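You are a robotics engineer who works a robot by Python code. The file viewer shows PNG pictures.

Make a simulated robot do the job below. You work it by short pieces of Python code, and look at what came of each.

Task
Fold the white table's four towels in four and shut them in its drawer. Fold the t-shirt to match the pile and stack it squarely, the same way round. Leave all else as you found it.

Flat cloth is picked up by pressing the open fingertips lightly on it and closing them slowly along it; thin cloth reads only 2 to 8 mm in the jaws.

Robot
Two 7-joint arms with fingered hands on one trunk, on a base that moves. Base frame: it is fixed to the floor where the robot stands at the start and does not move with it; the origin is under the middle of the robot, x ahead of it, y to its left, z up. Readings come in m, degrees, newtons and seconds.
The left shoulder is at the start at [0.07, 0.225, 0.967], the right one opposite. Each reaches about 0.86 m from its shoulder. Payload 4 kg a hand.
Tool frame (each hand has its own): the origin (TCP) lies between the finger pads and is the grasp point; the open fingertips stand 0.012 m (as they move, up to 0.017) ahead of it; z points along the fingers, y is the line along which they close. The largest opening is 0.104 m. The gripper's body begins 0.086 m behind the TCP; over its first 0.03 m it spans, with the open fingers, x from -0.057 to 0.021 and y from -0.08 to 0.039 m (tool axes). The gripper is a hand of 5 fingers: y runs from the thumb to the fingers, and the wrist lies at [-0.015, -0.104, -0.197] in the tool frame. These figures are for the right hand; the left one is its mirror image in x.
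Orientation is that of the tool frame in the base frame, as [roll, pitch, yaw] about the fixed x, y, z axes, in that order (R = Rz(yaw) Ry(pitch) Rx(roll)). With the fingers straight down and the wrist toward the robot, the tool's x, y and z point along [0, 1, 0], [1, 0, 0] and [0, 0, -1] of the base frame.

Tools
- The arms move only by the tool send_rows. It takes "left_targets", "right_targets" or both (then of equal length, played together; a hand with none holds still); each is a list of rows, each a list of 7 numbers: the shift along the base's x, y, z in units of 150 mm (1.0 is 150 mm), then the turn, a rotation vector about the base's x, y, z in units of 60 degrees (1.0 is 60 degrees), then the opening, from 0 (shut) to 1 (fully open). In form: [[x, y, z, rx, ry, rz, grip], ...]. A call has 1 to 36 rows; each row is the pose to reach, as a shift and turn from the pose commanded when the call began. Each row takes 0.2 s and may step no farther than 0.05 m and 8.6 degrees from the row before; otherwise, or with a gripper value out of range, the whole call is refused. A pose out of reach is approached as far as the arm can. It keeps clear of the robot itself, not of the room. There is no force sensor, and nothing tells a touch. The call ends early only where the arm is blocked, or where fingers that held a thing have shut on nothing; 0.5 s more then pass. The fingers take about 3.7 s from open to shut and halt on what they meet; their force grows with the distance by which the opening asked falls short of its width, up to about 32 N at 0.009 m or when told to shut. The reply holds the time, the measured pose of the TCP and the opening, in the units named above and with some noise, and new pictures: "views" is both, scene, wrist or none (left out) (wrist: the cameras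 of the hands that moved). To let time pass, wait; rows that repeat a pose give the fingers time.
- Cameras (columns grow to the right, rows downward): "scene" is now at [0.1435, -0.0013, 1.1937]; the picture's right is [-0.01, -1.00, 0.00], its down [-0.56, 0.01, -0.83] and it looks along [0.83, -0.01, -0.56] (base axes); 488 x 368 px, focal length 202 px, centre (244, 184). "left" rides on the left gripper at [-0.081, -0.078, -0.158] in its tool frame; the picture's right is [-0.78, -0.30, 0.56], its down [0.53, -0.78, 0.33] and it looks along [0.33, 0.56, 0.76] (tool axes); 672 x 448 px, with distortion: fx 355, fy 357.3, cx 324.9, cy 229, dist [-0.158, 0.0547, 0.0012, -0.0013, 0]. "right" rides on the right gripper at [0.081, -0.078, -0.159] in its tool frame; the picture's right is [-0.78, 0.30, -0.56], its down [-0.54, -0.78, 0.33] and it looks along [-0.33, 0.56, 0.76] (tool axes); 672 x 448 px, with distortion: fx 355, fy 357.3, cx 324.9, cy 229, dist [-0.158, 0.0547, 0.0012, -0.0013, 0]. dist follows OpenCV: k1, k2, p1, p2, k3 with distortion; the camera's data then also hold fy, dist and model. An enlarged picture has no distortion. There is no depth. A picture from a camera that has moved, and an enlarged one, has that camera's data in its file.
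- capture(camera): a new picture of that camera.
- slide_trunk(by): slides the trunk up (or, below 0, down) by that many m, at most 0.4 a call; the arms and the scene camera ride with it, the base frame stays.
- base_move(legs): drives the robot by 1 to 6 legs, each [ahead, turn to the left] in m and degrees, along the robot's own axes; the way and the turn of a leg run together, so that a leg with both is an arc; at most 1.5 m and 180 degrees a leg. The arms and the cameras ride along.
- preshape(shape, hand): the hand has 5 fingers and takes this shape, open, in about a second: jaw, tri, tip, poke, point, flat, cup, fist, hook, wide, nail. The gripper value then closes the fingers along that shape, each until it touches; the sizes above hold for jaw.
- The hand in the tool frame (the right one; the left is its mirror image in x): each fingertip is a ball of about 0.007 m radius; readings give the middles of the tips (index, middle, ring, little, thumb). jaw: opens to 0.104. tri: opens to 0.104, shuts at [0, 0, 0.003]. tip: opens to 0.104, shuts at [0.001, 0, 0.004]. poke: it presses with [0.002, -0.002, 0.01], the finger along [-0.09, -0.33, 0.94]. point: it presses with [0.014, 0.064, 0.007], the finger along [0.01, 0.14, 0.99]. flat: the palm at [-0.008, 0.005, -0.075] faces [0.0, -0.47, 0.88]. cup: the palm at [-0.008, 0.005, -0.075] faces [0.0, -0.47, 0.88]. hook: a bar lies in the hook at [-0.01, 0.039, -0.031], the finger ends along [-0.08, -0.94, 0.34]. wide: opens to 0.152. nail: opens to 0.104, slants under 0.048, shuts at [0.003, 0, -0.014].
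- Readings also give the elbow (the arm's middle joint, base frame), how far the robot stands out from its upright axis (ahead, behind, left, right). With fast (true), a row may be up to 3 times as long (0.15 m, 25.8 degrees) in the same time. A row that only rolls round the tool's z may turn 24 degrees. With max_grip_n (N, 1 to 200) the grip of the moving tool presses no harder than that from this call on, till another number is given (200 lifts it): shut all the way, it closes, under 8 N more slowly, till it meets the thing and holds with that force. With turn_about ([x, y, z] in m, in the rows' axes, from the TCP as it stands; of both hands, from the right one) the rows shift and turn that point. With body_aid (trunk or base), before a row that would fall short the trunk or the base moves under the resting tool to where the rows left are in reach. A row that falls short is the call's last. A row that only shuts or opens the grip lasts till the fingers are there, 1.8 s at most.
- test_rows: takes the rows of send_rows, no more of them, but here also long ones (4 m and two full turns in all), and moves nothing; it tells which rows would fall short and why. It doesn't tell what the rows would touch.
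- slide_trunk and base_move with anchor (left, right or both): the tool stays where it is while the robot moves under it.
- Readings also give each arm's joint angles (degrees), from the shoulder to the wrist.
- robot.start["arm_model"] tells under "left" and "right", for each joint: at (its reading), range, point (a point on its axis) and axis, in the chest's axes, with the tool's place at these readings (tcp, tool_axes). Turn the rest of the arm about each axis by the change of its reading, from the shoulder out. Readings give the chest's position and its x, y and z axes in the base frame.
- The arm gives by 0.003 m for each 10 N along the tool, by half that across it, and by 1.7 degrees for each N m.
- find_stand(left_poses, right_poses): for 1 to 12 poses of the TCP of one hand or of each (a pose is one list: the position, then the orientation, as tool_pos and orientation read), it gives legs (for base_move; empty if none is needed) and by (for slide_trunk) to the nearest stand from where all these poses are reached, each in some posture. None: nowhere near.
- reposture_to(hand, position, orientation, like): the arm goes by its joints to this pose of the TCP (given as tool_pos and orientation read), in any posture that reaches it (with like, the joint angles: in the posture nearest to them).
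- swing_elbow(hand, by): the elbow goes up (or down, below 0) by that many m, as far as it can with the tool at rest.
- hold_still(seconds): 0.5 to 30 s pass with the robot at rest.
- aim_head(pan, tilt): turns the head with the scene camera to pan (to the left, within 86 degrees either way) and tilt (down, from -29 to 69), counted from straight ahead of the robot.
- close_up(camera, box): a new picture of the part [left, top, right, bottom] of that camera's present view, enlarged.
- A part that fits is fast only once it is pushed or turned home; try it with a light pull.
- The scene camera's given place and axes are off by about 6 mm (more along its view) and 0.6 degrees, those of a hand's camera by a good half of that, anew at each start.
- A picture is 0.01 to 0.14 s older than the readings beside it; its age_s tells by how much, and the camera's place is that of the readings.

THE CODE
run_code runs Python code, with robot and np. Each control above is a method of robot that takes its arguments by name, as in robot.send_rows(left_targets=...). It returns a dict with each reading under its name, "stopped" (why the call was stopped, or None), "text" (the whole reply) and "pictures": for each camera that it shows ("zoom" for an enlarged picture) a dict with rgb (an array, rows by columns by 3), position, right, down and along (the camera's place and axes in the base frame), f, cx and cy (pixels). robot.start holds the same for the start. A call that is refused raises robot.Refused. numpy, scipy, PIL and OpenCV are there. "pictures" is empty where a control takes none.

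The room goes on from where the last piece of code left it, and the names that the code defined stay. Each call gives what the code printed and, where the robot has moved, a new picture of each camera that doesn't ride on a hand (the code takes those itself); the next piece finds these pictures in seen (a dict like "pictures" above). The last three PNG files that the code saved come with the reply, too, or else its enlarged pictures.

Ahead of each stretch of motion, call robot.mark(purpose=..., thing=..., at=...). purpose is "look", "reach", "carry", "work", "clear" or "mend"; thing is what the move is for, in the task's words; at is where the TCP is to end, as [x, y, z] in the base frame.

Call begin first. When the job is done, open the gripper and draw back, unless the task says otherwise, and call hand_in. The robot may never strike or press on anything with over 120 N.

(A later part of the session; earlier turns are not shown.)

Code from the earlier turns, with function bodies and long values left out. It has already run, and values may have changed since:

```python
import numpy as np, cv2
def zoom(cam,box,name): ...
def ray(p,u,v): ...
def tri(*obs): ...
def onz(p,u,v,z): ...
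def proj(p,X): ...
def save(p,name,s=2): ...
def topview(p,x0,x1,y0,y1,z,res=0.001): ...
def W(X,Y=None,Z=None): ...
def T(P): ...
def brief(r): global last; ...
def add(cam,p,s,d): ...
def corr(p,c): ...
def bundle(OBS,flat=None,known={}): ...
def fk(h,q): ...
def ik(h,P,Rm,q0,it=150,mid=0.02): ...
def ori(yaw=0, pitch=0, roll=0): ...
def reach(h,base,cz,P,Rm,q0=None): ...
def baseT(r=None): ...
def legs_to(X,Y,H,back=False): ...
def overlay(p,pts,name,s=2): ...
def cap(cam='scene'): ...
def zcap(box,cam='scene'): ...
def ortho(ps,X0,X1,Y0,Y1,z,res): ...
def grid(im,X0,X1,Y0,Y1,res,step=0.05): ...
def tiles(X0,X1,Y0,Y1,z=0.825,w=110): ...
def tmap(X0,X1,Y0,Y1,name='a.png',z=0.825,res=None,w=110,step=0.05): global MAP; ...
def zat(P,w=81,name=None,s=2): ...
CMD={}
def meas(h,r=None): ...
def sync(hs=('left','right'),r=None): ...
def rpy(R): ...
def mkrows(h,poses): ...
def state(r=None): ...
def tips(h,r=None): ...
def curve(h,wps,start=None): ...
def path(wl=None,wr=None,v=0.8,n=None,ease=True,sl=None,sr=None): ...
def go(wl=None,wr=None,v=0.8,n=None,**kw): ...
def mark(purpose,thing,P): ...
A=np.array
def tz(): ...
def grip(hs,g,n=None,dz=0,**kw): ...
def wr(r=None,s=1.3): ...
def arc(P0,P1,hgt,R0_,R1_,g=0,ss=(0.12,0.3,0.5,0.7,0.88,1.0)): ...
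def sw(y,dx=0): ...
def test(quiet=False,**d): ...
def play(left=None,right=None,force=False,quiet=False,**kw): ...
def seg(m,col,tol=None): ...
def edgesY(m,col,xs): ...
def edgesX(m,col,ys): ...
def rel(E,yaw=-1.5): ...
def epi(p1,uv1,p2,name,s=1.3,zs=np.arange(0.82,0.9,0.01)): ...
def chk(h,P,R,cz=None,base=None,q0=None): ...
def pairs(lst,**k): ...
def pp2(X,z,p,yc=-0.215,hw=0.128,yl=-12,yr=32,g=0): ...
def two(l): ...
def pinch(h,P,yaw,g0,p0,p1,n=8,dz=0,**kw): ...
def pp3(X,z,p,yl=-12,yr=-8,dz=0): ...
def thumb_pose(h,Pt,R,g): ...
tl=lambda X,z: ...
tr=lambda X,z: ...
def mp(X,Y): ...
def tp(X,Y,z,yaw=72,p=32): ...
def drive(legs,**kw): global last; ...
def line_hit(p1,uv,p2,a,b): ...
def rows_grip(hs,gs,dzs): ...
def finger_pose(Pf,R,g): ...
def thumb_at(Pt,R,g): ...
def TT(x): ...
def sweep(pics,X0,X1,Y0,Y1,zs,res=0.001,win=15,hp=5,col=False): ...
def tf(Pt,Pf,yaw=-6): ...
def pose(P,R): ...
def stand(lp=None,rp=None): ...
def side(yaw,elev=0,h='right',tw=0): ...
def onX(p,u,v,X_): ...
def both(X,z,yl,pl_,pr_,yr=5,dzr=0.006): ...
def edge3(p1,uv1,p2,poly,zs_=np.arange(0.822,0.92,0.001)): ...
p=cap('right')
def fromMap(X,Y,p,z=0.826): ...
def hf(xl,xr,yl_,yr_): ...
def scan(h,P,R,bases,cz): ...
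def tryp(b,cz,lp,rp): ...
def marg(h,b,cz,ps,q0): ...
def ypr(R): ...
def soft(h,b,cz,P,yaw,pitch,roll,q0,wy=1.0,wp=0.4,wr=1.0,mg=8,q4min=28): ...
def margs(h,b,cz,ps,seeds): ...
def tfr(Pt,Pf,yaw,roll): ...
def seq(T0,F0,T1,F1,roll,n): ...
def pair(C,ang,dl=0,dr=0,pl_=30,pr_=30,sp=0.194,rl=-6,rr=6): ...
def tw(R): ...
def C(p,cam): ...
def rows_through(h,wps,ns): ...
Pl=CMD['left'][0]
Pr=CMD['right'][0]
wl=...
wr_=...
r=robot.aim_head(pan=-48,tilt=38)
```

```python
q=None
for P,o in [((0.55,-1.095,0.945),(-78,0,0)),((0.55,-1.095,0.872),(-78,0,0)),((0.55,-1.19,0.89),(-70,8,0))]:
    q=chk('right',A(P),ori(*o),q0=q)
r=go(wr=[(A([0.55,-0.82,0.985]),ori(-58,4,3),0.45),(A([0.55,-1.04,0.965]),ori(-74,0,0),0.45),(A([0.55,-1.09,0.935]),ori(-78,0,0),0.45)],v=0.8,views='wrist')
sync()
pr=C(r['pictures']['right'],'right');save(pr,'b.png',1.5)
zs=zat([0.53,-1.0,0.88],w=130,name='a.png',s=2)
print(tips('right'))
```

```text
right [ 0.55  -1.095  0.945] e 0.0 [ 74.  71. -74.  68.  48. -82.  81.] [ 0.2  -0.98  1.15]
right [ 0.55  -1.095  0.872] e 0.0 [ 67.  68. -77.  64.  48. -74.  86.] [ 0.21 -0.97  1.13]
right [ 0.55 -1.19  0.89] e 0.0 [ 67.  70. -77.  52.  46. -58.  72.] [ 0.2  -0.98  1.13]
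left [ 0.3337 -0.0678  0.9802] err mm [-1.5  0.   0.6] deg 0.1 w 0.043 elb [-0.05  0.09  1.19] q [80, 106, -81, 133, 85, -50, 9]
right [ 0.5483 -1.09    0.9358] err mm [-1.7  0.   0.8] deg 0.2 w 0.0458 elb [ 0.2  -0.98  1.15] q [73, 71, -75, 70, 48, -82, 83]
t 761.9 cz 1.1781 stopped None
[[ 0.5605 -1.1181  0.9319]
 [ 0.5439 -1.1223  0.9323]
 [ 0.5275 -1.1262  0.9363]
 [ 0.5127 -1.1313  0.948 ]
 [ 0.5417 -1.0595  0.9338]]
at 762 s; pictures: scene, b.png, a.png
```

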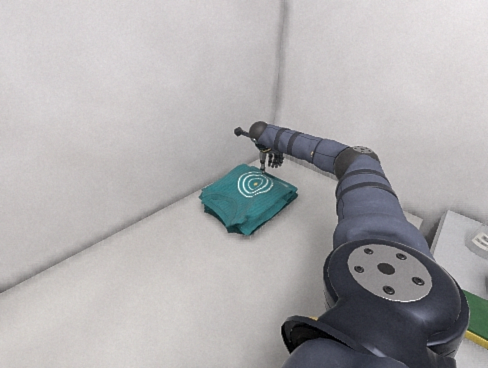

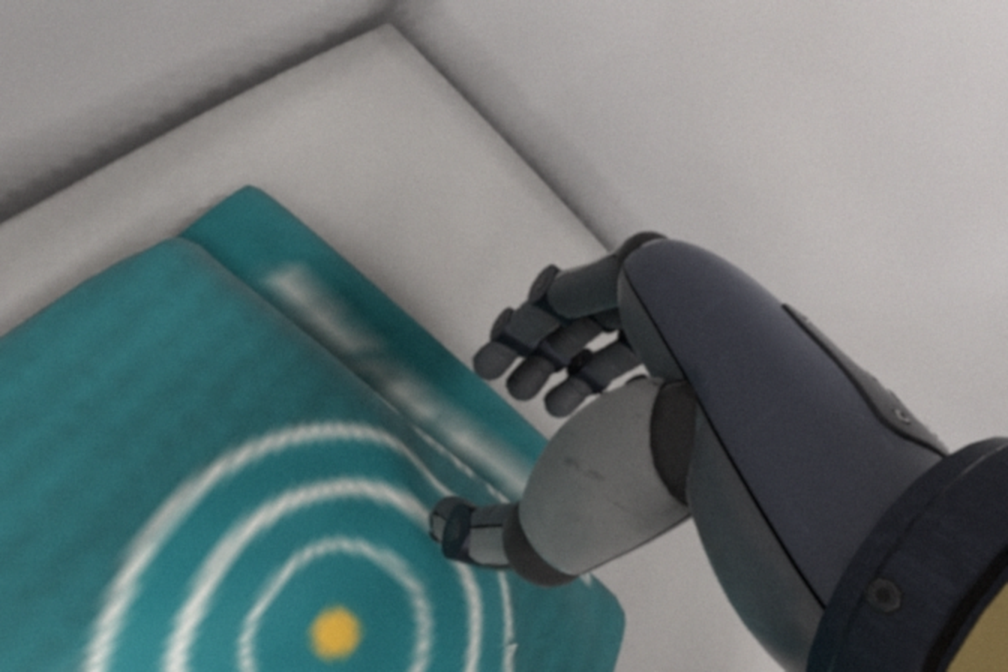

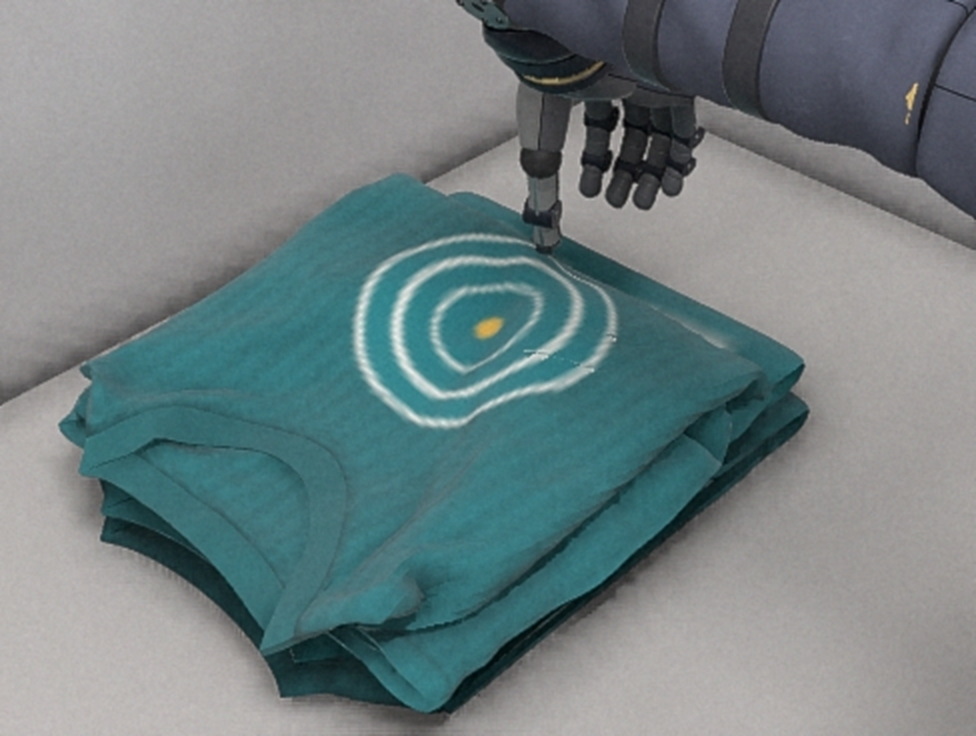

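```python
print('yellow',TT(tri((zs,488/2,328/2),(pr,335/1.5,633/1.5))))
print('pile far corner',TT(tri((zs,468/2,192/2),(pr,250/1.5,186/1.5))))
print('my far corner',TT(tri((zs,402/2,174/2),(pr,178/1.5,238/1.5))))
print('my near corner',TT(tri((zs,762/2,372/2),(pr,623/1.5,615/1.5))))
for uv in [(250,290),(350,372),(415,428),(470,470)]: print('crease',uv,T(onz(pr,uv[0]/1.5,uv[1]/1.5,0.875)),T(onz(pr,uv[0]/1.5,uv[1]/1.5,0.89)))
for uv in [(350,270),(450,355),(540,435)]: print('pile end',uv,T(onz(pr,uv[0]/1.5,uv[1]/1.5,0.85)))
for uv in [(300,290),(410,400),(500,465)]: print('bar',uv,T(onz(pr,uv[0]/1.5,uv[1]/1.5,0.853)))
for uv in [(410,452),(385,502),(370,555)]: print('rings',uv,T(onz(pr,uv[0]/1.5,uv[1]/1.5,0.895)))
```

```text
yellow (array([ 0.5431, -1.0139,  0.8932]), [0.0008, 0.0008])
pile far corner (array([ 0.6984, -1.1575,  0.8476]), [0.0004, 0.0004])
my far corner (array([ 0.6796, -1.0809,  0.9034]), [0.0021, 0.0021])
my near corner (array([ 0.4177, -1.0936,  0.891 ]), [0.0007, 0.0007])
crease (250, 290) [ 0.6521 -1.1008  0.875 ] [ 0.6494 -1.0936  0.89  ]
crease (350, 372) [ 0.5965 -1.1044  0.875 ] [ 0.5975 -1.0969  0.89  ]
crease (415, 428) [ 0.5571 -1.1053  0.875 ] [ 0.5609 -1.0978  0.89  ]
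crease (470, 470) [ 0.5229 -1.1079  0.875 ] [ 0.529  -1.1003  0.89  ]
pile end (350, 270) [ 0.6306 -1.161   0.85  ]
pile end (450, 355) [ 0.5586 -1.166   0.85  ]
pile end (540, 435) [ 0.4852 -1.1689  0.85  ]
bar (300, 290) [ 0.6402 -1.1297  0.853 ]
bar (410, 400) [ 0.5623 -1.1262  0.853 ]
bar (500, 465) [ 0.5001 -1.1336  0.853 ]
rings (410, 452) [ 0.558  -1.0856  0.895 ]
rings (385, 502) [ 0.5549 -1.0628  0.895 ]
rings (370, 555) [ 0.5482 -1.0433  0.895 ]
at 762 s; pictures: none, as the robot has not moved
```

```python
yw=-85; nv=A([np.cos(np.radians(yw)),np.sin(np.radians(yw)),0])
T0=A([0.548,-1.073,0.874]); F0=T0+nv*0.056; F0[2]=0.8675
w0=tf(T0,F0,yaw=yw); chk('right',w0[0],w0[1])
r=go(wr=[(w0[0]+[0,0,0.035],w0[1],w0[2]),w0],v=0.4,views='wrist')
print(tips('right'))
save(r['pictures']['right'],'b.png',1.5)
zs=zat([0.53,-1.08,0.88],w=90,name='a.png',s=2)
```

```text
right [ 0.551 -1.102  0.874] e 0.0 [ 69.  65. -75.  54.  55. -76.  83.] [ 0.23 -0.96  1.13]
left [ 0.3339 -0.0677  0.9801] err mm [ 0.1  0.1 -0.1] deg 0.0 w 0.043 elb [-0.05  0.09  1.19] q [80, 106, -81, 133, 85, -50, 9]
right [ 0.5509 -1.1021  0.874 ] err mm [ 0.4 -0.4  0.3] deg 0.3 w 0.0421 elb [ 0.23 -0.96  1.12] q [68, 65, -73, 55, 54, -77, 83]
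t 763.5 cz 1.1781 stopped None
[[ 0.5591 -1.1284  0.8667]
 [ 0.5423 -1.1299  0.8663]
 [ 0.5259 -1.1327  0.871 ]
 [ 0.511  -1.1377  0.8823]
 [ 0.5484 -1.0726  0.8737]]
at 764 s; pictures: scene, b.png, a.png
```

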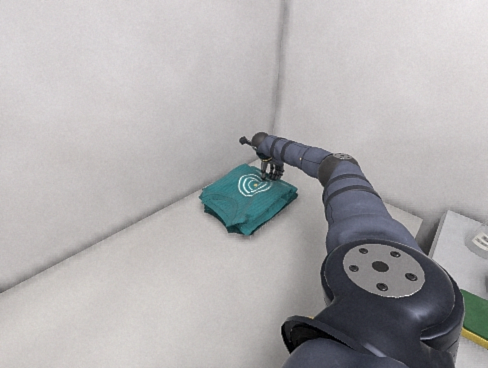

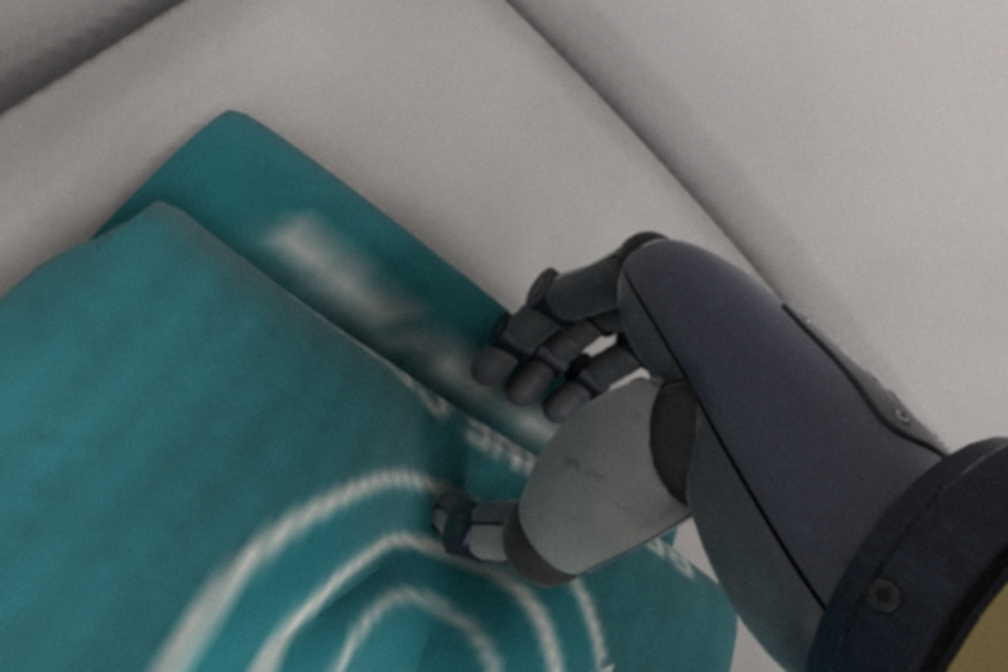

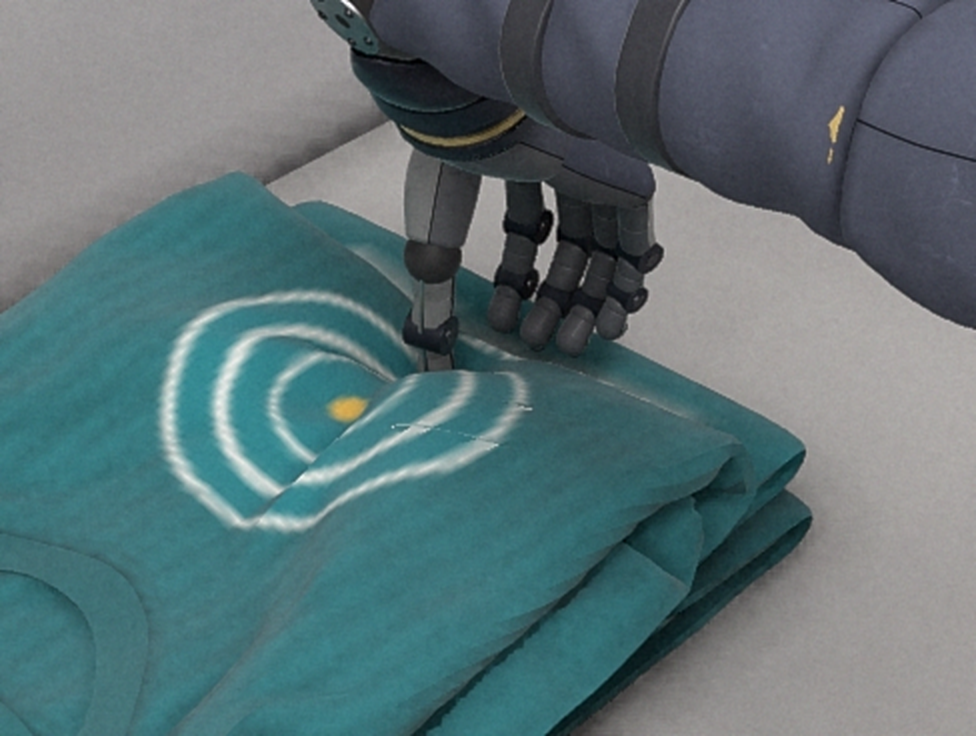

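```python
import time, inspect
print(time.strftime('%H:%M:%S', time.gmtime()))
print(state())
print(tips('right'))
print(T0,F0,nv,yw)
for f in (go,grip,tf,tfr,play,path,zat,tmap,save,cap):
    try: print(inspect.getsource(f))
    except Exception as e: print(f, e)
p=cap('right'); save(p,'r0',1)
zat((0.55,-1.0,0.87),0.5,'s0')
```

```text
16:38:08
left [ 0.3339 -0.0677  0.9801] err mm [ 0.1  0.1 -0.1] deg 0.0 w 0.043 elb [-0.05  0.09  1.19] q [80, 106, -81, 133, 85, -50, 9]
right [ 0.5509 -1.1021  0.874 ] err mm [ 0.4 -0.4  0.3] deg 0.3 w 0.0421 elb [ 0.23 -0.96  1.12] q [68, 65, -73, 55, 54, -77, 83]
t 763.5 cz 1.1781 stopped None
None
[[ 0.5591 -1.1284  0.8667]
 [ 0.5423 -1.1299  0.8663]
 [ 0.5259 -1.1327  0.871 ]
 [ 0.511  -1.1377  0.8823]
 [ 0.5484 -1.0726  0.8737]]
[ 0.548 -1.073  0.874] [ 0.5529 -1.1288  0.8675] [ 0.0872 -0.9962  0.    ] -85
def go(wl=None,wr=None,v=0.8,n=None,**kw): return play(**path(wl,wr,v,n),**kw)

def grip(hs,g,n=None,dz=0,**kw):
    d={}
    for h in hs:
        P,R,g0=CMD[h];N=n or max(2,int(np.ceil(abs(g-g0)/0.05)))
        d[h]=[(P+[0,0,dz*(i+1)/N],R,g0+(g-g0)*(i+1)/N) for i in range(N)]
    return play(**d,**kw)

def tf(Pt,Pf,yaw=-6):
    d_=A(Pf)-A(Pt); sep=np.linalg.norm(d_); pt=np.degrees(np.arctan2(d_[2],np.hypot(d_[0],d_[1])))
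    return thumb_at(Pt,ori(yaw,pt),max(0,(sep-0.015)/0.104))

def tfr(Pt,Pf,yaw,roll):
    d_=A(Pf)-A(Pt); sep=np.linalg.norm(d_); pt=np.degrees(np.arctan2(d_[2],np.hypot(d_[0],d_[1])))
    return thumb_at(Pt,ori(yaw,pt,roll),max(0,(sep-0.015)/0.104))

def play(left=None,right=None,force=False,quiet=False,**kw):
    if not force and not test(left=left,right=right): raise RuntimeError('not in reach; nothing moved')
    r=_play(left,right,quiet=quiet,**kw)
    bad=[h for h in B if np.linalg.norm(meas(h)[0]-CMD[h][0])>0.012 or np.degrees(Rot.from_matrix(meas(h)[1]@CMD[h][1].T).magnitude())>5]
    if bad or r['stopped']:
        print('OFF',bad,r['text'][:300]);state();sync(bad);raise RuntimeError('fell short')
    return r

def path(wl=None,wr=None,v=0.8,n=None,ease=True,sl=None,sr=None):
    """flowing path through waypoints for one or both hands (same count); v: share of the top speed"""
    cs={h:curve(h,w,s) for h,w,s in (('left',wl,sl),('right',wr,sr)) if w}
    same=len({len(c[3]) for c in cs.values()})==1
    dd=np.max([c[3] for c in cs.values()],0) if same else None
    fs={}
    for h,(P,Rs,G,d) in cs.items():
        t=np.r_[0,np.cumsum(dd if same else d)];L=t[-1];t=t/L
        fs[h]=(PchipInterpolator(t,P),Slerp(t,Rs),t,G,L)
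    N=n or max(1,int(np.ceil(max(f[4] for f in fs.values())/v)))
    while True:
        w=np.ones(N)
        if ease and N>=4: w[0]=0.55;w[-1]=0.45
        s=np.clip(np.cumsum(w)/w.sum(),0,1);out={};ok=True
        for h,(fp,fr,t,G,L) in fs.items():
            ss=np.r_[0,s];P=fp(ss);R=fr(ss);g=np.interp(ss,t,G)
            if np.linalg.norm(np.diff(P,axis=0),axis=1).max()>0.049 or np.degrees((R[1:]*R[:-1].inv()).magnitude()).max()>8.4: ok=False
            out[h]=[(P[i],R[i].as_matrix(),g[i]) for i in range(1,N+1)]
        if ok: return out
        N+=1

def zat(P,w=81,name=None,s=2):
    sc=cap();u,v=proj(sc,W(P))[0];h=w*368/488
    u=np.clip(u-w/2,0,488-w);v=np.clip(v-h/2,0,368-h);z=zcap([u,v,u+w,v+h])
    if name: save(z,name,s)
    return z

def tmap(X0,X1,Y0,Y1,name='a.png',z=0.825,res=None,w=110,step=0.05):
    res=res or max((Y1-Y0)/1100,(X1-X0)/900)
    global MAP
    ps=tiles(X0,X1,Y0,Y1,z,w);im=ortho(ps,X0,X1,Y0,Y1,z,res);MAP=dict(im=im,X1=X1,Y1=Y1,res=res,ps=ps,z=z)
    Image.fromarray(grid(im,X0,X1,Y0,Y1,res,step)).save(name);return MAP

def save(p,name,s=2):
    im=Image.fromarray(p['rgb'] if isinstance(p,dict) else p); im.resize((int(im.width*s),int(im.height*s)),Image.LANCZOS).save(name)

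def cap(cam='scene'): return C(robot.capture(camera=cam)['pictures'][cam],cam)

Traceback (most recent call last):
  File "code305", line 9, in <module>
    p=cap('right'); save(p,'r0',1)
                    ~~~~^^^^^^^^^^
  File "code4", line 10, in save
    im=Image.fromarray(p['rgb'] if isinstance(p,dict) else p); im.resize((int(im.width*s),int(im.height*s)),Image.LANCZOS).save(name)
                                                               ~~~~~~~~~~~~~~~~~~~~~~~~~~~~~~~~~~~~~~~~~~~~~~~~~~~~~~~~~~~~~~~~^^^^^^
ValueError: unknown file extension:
at 764 s; pictures: none, as the robot has not moved
```

```python
p=cap('right'); save(p,'r0.png',1.5)
z=zat((0.55,-1.0,0.87),110,'s0.png')
```

```text
at 764 s; pictures: r0.png, s0.png
```

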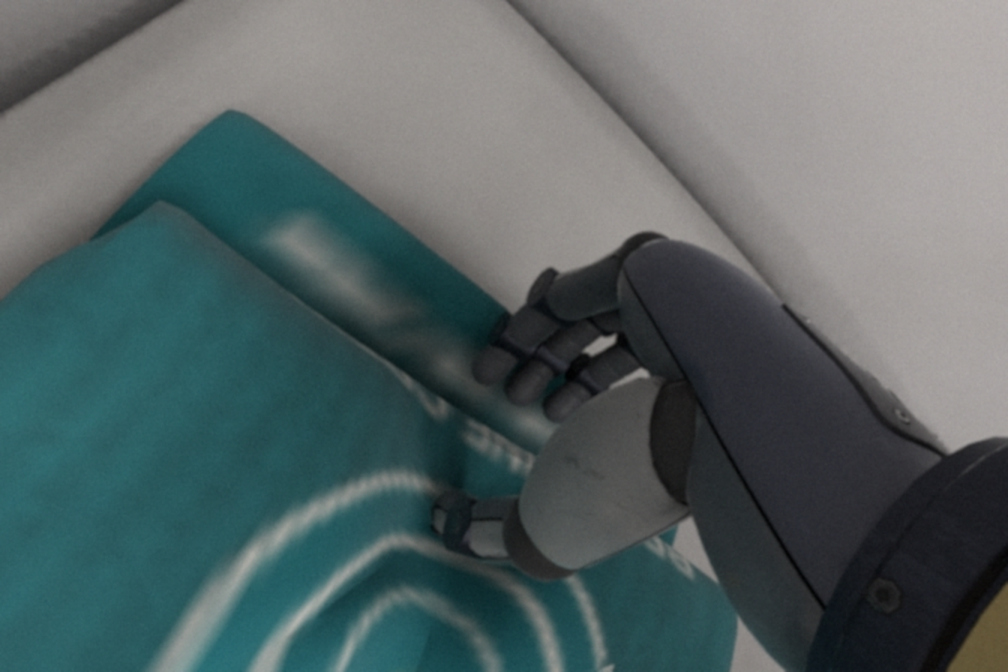

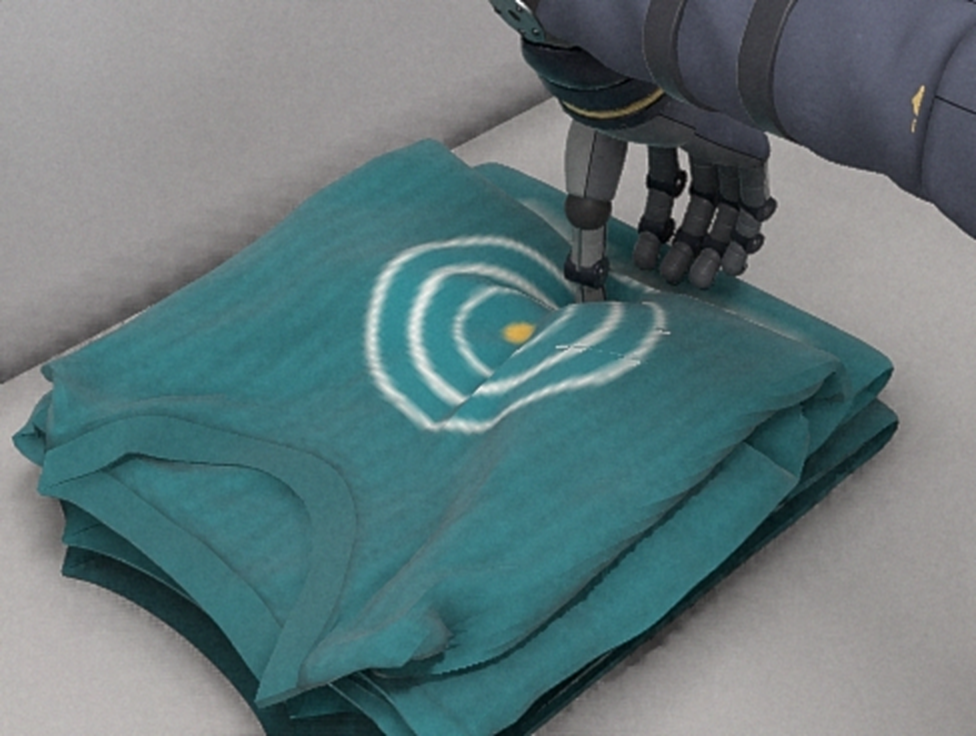

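```python
P0,R0,g0=CMD['right']
P1=P0+A([-0.0003,0.004,-0.001])
mark('reach','t-shirt',P1)
r=go(None,[(P1,R0,0.0)],n=8,views='wrist')
print(state()); print(tips('right'))
p=cap('right'); save(p,'r0.png',1.5)
z=zat((0.55,-1.0,0.87),110,'s0.png')
```

```text
left [ 0.3339 -0.0679  0.9802] err mm [ 0.2 -0.2  0. ] deg 0.0 w 0.043 elb [-0.05  0.09  1.19] q [80, 106, -81, 133, 85, -50, 9]
right [ 0.5507 -1.0982  0.8729] err mm [ 0.5 -0.5  0.2] deg 0.4 w 0.0101 elb [ 0.23 -0.96  1.12] q [68, 65, -73, 56, 54, -78, 84]
t 766.8 cz 1.1781 stopped None
left [ 0.3339 -0.0679  0.9802] err mm [ 0.2 -0.2  0. ] deg 0.0 w 0.043 elb [-0.05  0.09  1.19] q [80, 106, -81, 133, 85, -50, 9]
right [ 0.5507 -1.0982  0.8729] err mm [ 0.5 -0.5  0.2] deg 0.4 w 0.0101 elb [ 0.23 -0.96  1.12] q [68, 65, -73, 56, 54, -78, 84]
t 766.8 cz 1.1781 stopped None
None
[[ 0.5609 -1.1114  0.8674]
 [ 0.5398 -1.1125  0.8679]
 [ 0.5244 -1.1103  0.8712]
 [ 0.5102 -1.1136  0.8833]
 [ 0.5521 -1.0986  0.8737]]
at 767 s; pictures: scene, r0.png, s0.png
```

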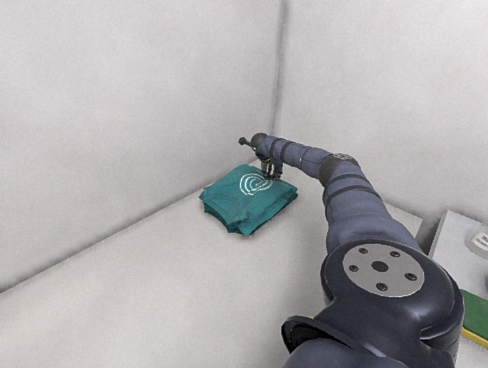

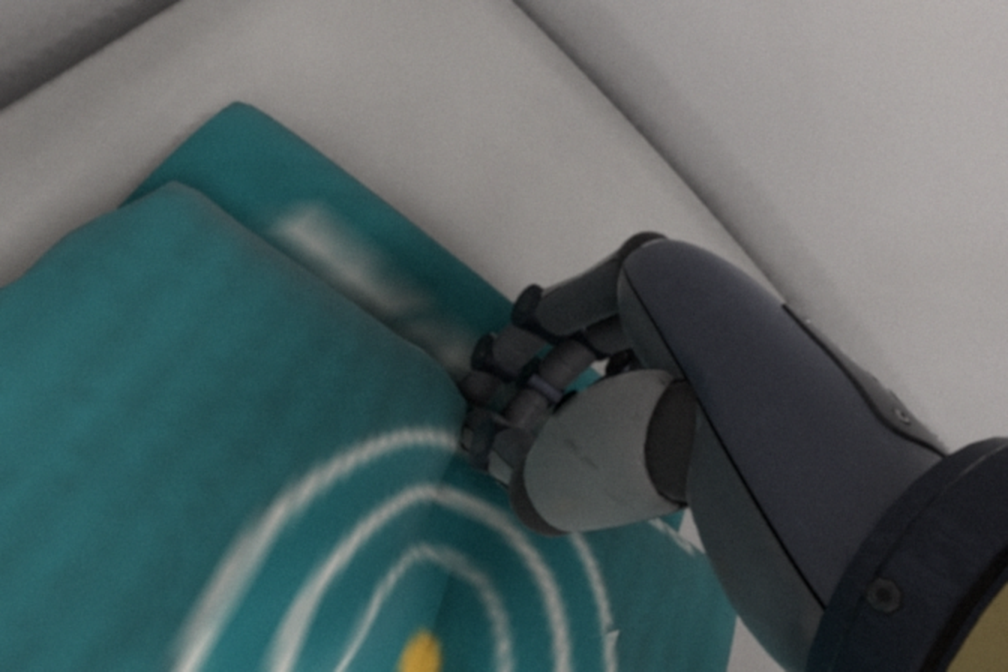

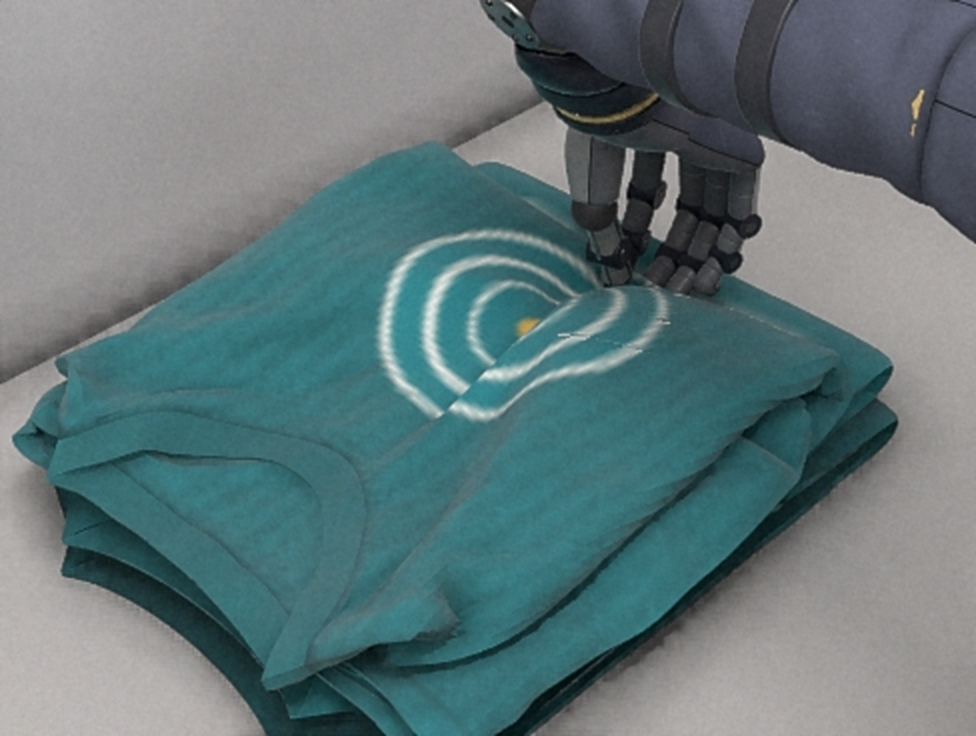

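```python
P0,R0,g0=CMD['right']
pit=-7
P1=A([0.5507,-1.110,0.888]); P2=A([0.5507,-1.145,0.897])
mark('work','t-shirt',A([0.55,-1.18,0.89]))
r=go(None,[(P1,ori(-84,-7),0.0),(P2,ori(-80,-7),0.0)],n=7,views='wrist')
p=cap('right'); save(p,'r0.png',1.5)
z=zat((0.55,-1.0,0.87),110,'s0.png')
```

```text
left [ 0.334  -0.068   0.9802] err mm [ 0.3 -0.2  0. ] deg 0.0 w 0.043 elb [-0.05  0.09  1.19] q [80, 106, -81, 133, 85, -50, 9]
right [ 0.5511 -1.1444  0.8964] err mm [ 0.4  0.6 -0.6] deg 0.3 w 0.0085 elb [ 0.23 -0.96  1.13] q [71, 64, -71, 45, 55, -73, 68]
t 768.4 cz 1.178 stopped None
at 769 s; pictures: scene, r0.png, s0.png
```

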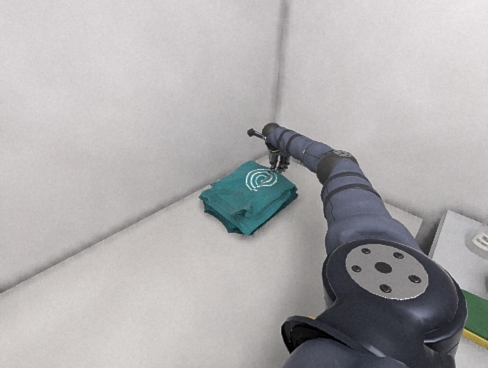

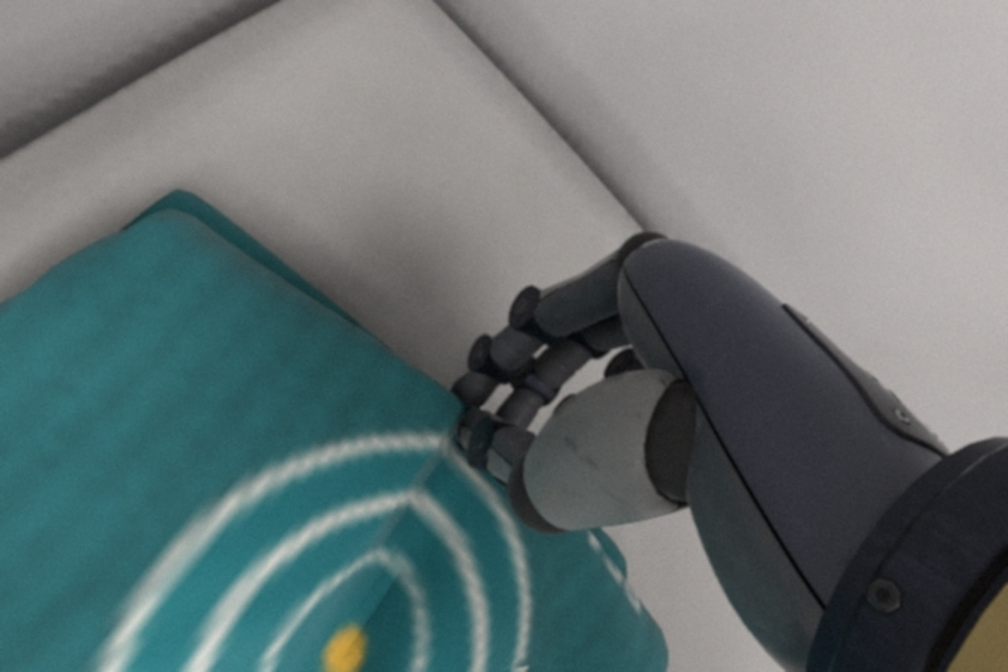

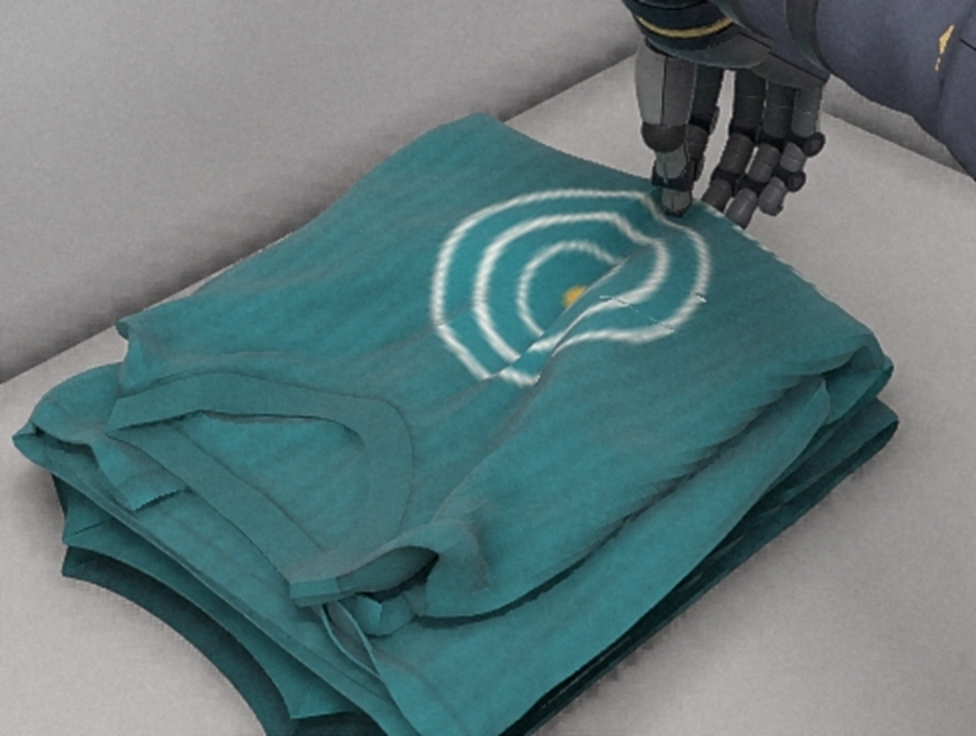

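```python
P2=A([0.5507,-1.187,0.893])
r=go(None,[(P2,ori(-76,-5),0.0)],n=5,views='wrist')
p=cap('right'); save(p,'r0.png',1.5)
z=zat((0.55,-1.0,0.87),110,'s0.png')
```

```text
left [ 0.3339 -0.0679  0.9802] err mm [ 0.2 -0.2  0. ] deg 0.0 w 0.043 elb [-0.05  0.09  1.19] q [80, 106, -81, 133, 85, -50, 9]
right [ 0.5507 -1.1871  0.8927] err mm [ 0.  -0.1 -0.3] deg 0.2 w 0.0077 elb [ 0.25 -0.95  1.13] q [72, 61, -70, 32, 55, -65, 56]
t 770.2 cz 1.178 stopped None
at 770 s; pictures: scene, r0.png, s0.png
```

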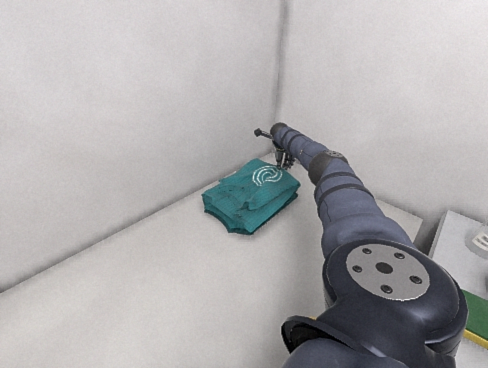

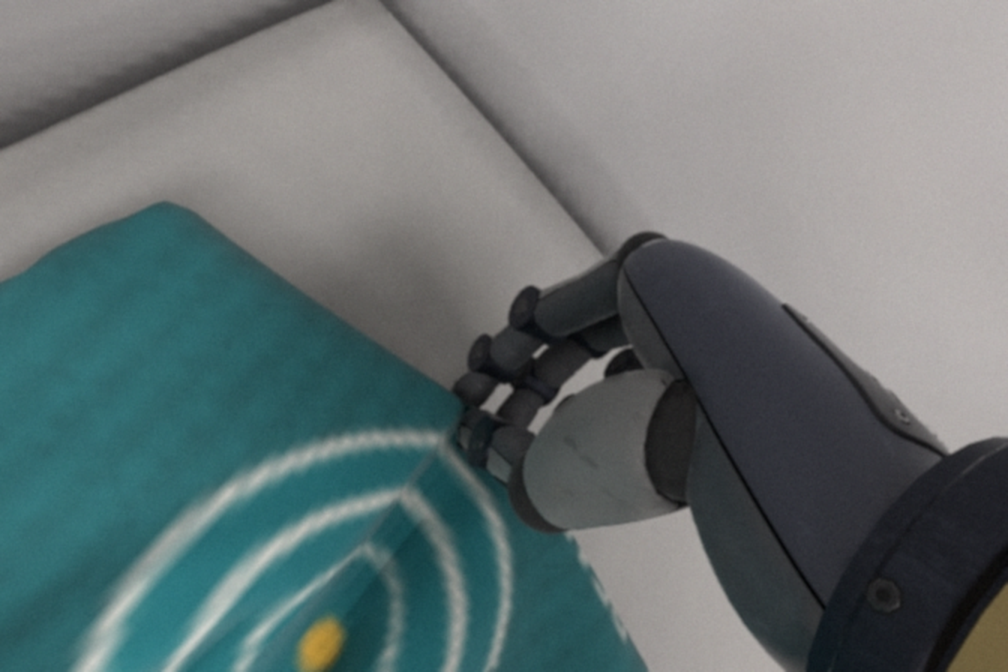

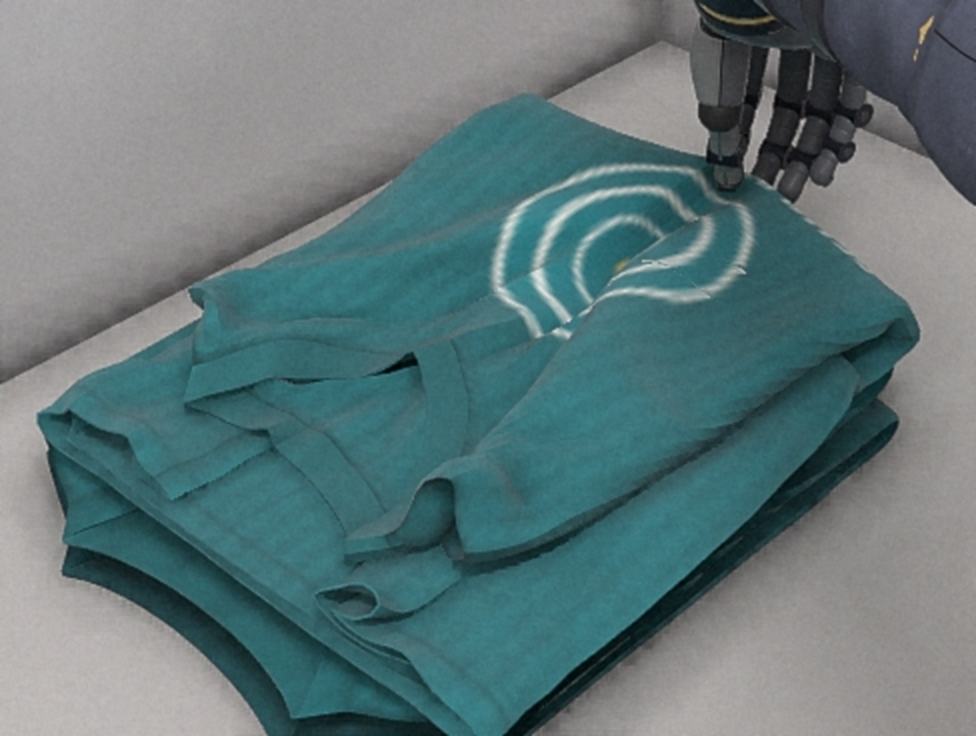

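```python
z=zat((0.55,-1.0,0.87),110,'s0.png')
for n_,(u,v,zz) in dict(hemfar=(38,415,0.862),neckfar=(187,403,0.885),necknear=(345,555,0.885),crnear=(918,335,0.87),crfar=(528,93,0.885),pilenear=(897,422,0.835),hemmid=(270,570,0.86)).items():
    print(n_,T(onz(z,u/2,v/2,zz)).round(3))
z2=zat((0.42,-1.08,0.86),62,'s1.png')
z3=zat((0.50,-0.87,0.86),90,'s2.png')
```

```text
hemfar [ 0.677 -0.831  0.862]
neckfar [ 0.613 -0.871  0.885]
necknear [ 0.493 -0.858  0.885]
crnear [ 0.424 -1.168  0.87 ]
crfar [ 0.697 -1.181  0.885]
pilenear [ 0.414 -1.145  0.835]
hemmid [ 0.527 -0.846  0.86 ]
at 770 s; pictures: s0.png, s1.png, s2.png
```

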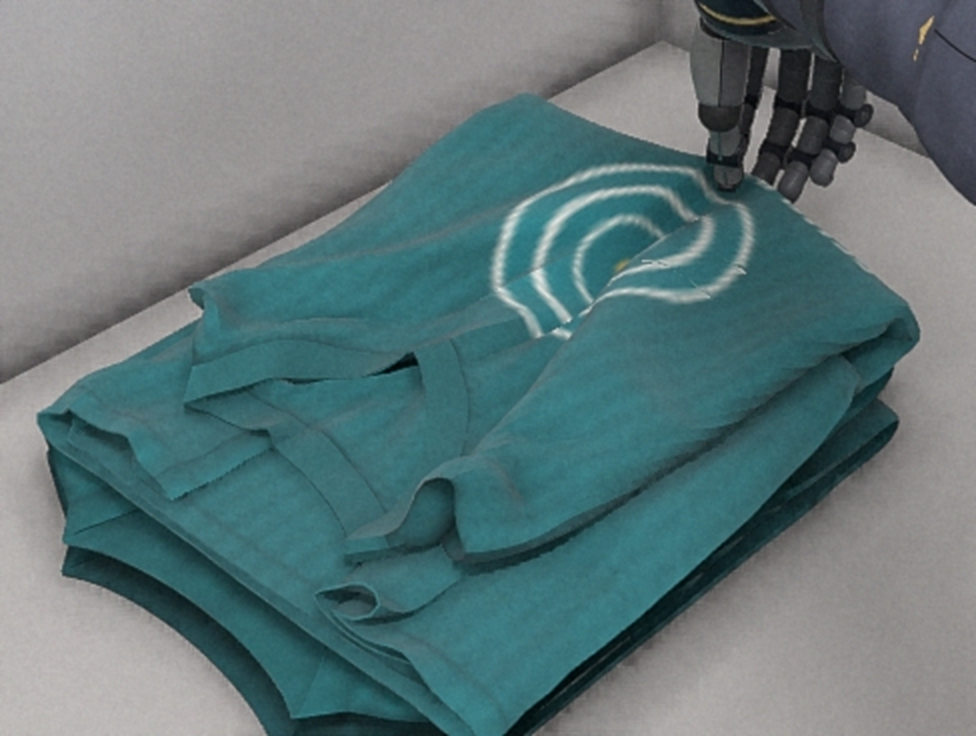

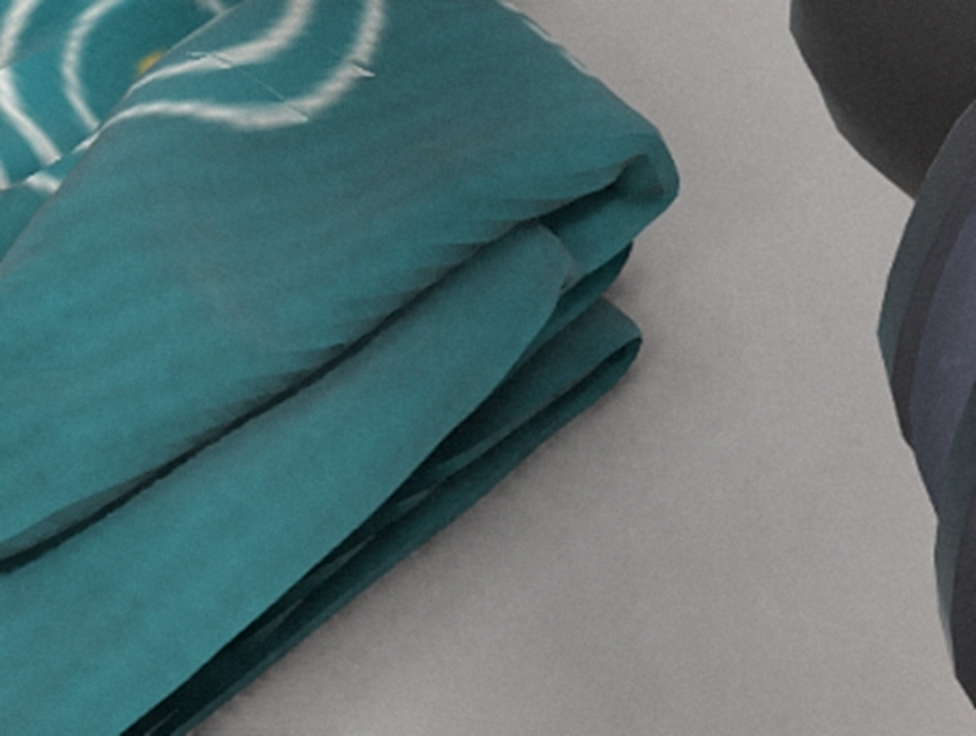

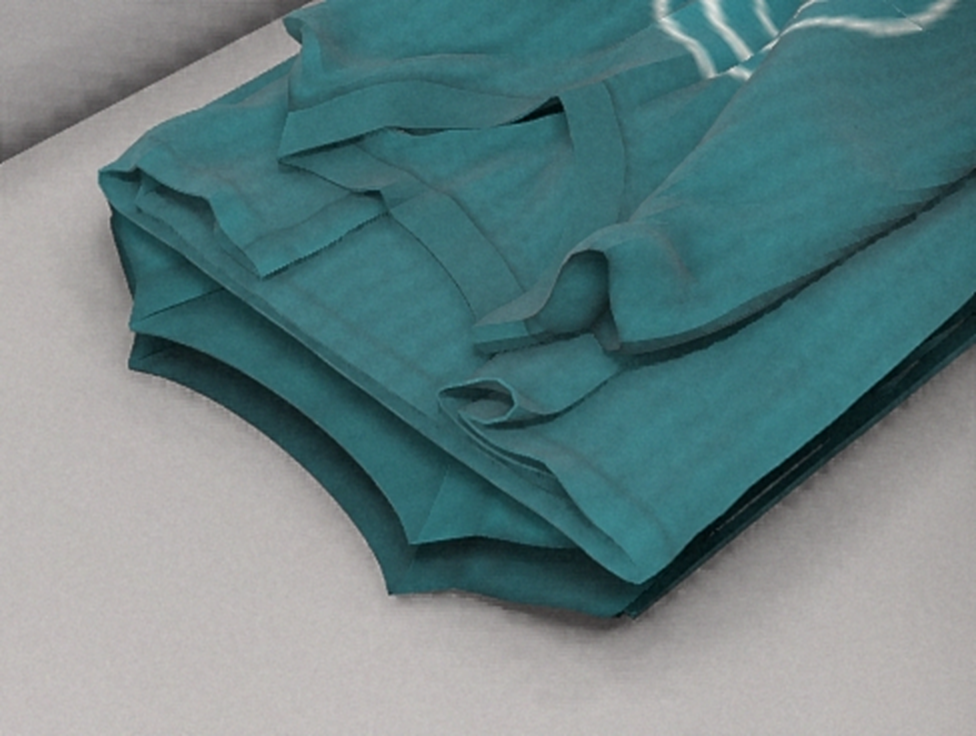

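```python
Pa=A([0.551,-1.201,0.880]); Ra=ori(-74,0)
print(chk('right',Pa,Ra))
Pb,Rb,gb=thumb_at(A([0.551,-1.196,0.892]),ori(-70,12),0.25)
print(Pb,chk('right',Pb,Rb))
Pc=A([0.545,-1.19,0.935]); print(chk('right',Pc,ori(-66,15)))
print(test(**path(None,[(Pa,Ra,0),(Pb,Rb,gb),(Pc,ori(-66,15),0.35)])))
```

```text
right [ 0.551 -1.201  0.88 ] e 0.0 [ 69.  62. -71.  33.  53. -59.  59.] [ 0.24 -0.95  1.12]
[ 68.9608  61.6327 -70.8094  33.1294  52.9684 -59.2654  58.5188]
right [ 0.558 -1.215  0.899] e 0.0 [ 67.  68. -74.  47.  41. -55.  71.] [ 0.21 -0.97  1.13]
[ 0.5578 -1.2147  0.8993] [ 66.7952  67.6971 -74.4548  46.6935  41.3978 -54.587   70.8793]
right [ 0.545 -1.19   0.935] e 0.0 [ 67.  76. -74.  65.  38. -59.  76.] [ 0.17 -0.99  1.15]
[ 66.6647  76.487  -74.2024  64.7936  37.5983 -59.111   75.6281]
True
at 770 s; pictures: scene
```

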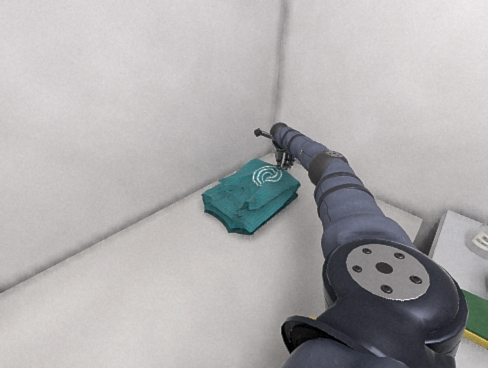

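```python
mark('work','t-shirt',Pa)
r=go(None,[(Pa,Ra,0.0)],n=3,views='none')
mark('clear','t-shirt',Pc)
r=go(None,[(Pb,Rb,gb),(A([0.552,-1.205,0.935]),ori(-66,15),0.35)],n=8,views='wrist')
p=cap('right'); save(p,'r0.png',1.5)
z=zat((0.55,-1.02,0.86),120,'s0.png')
z2=zat((0.42,-1.1,0.86),62,'s1.png')
```

```text
left [ 0.3342 -0.0678  0.9801] err mm [ 0.4 -0.  -0.1] deg 0.0 w 0.043 elb [-0.05  0.09  1.19] q [80, 106, -81, 133, 85, -50, 9]
right [ 0.5521 -1.2006  0.8801] err mm [1.1 0.4 0.1] deg 0.2 w 0.0077 elb [ 0.24 -0.95  1.12] q [69, 62, -71, 34, 52, -60, 59]
t 771.5 cz 1.1781 stopped None
left [ 0.3339 -0.0681  0.9803] err mm [ 0.2 -0.4  0.1] deg 0.0 w 0.043 elb [-0.05  0.09  1.19] q [80, 106, -81, 133, 85, -50, 9]
right [ 0.5527 -1.2046  0.9351] err mm [0.7 0.4 0.1] deg 0.1 w 0.0352 elb [ 0.18 -0.99  1.14] q [69, 75, -76, 60, 39, -57, 73]
t 773.7 cz 1.178 stopped None
at 774 s; pictures: scene, r0.png, s0.png, s1.png
```

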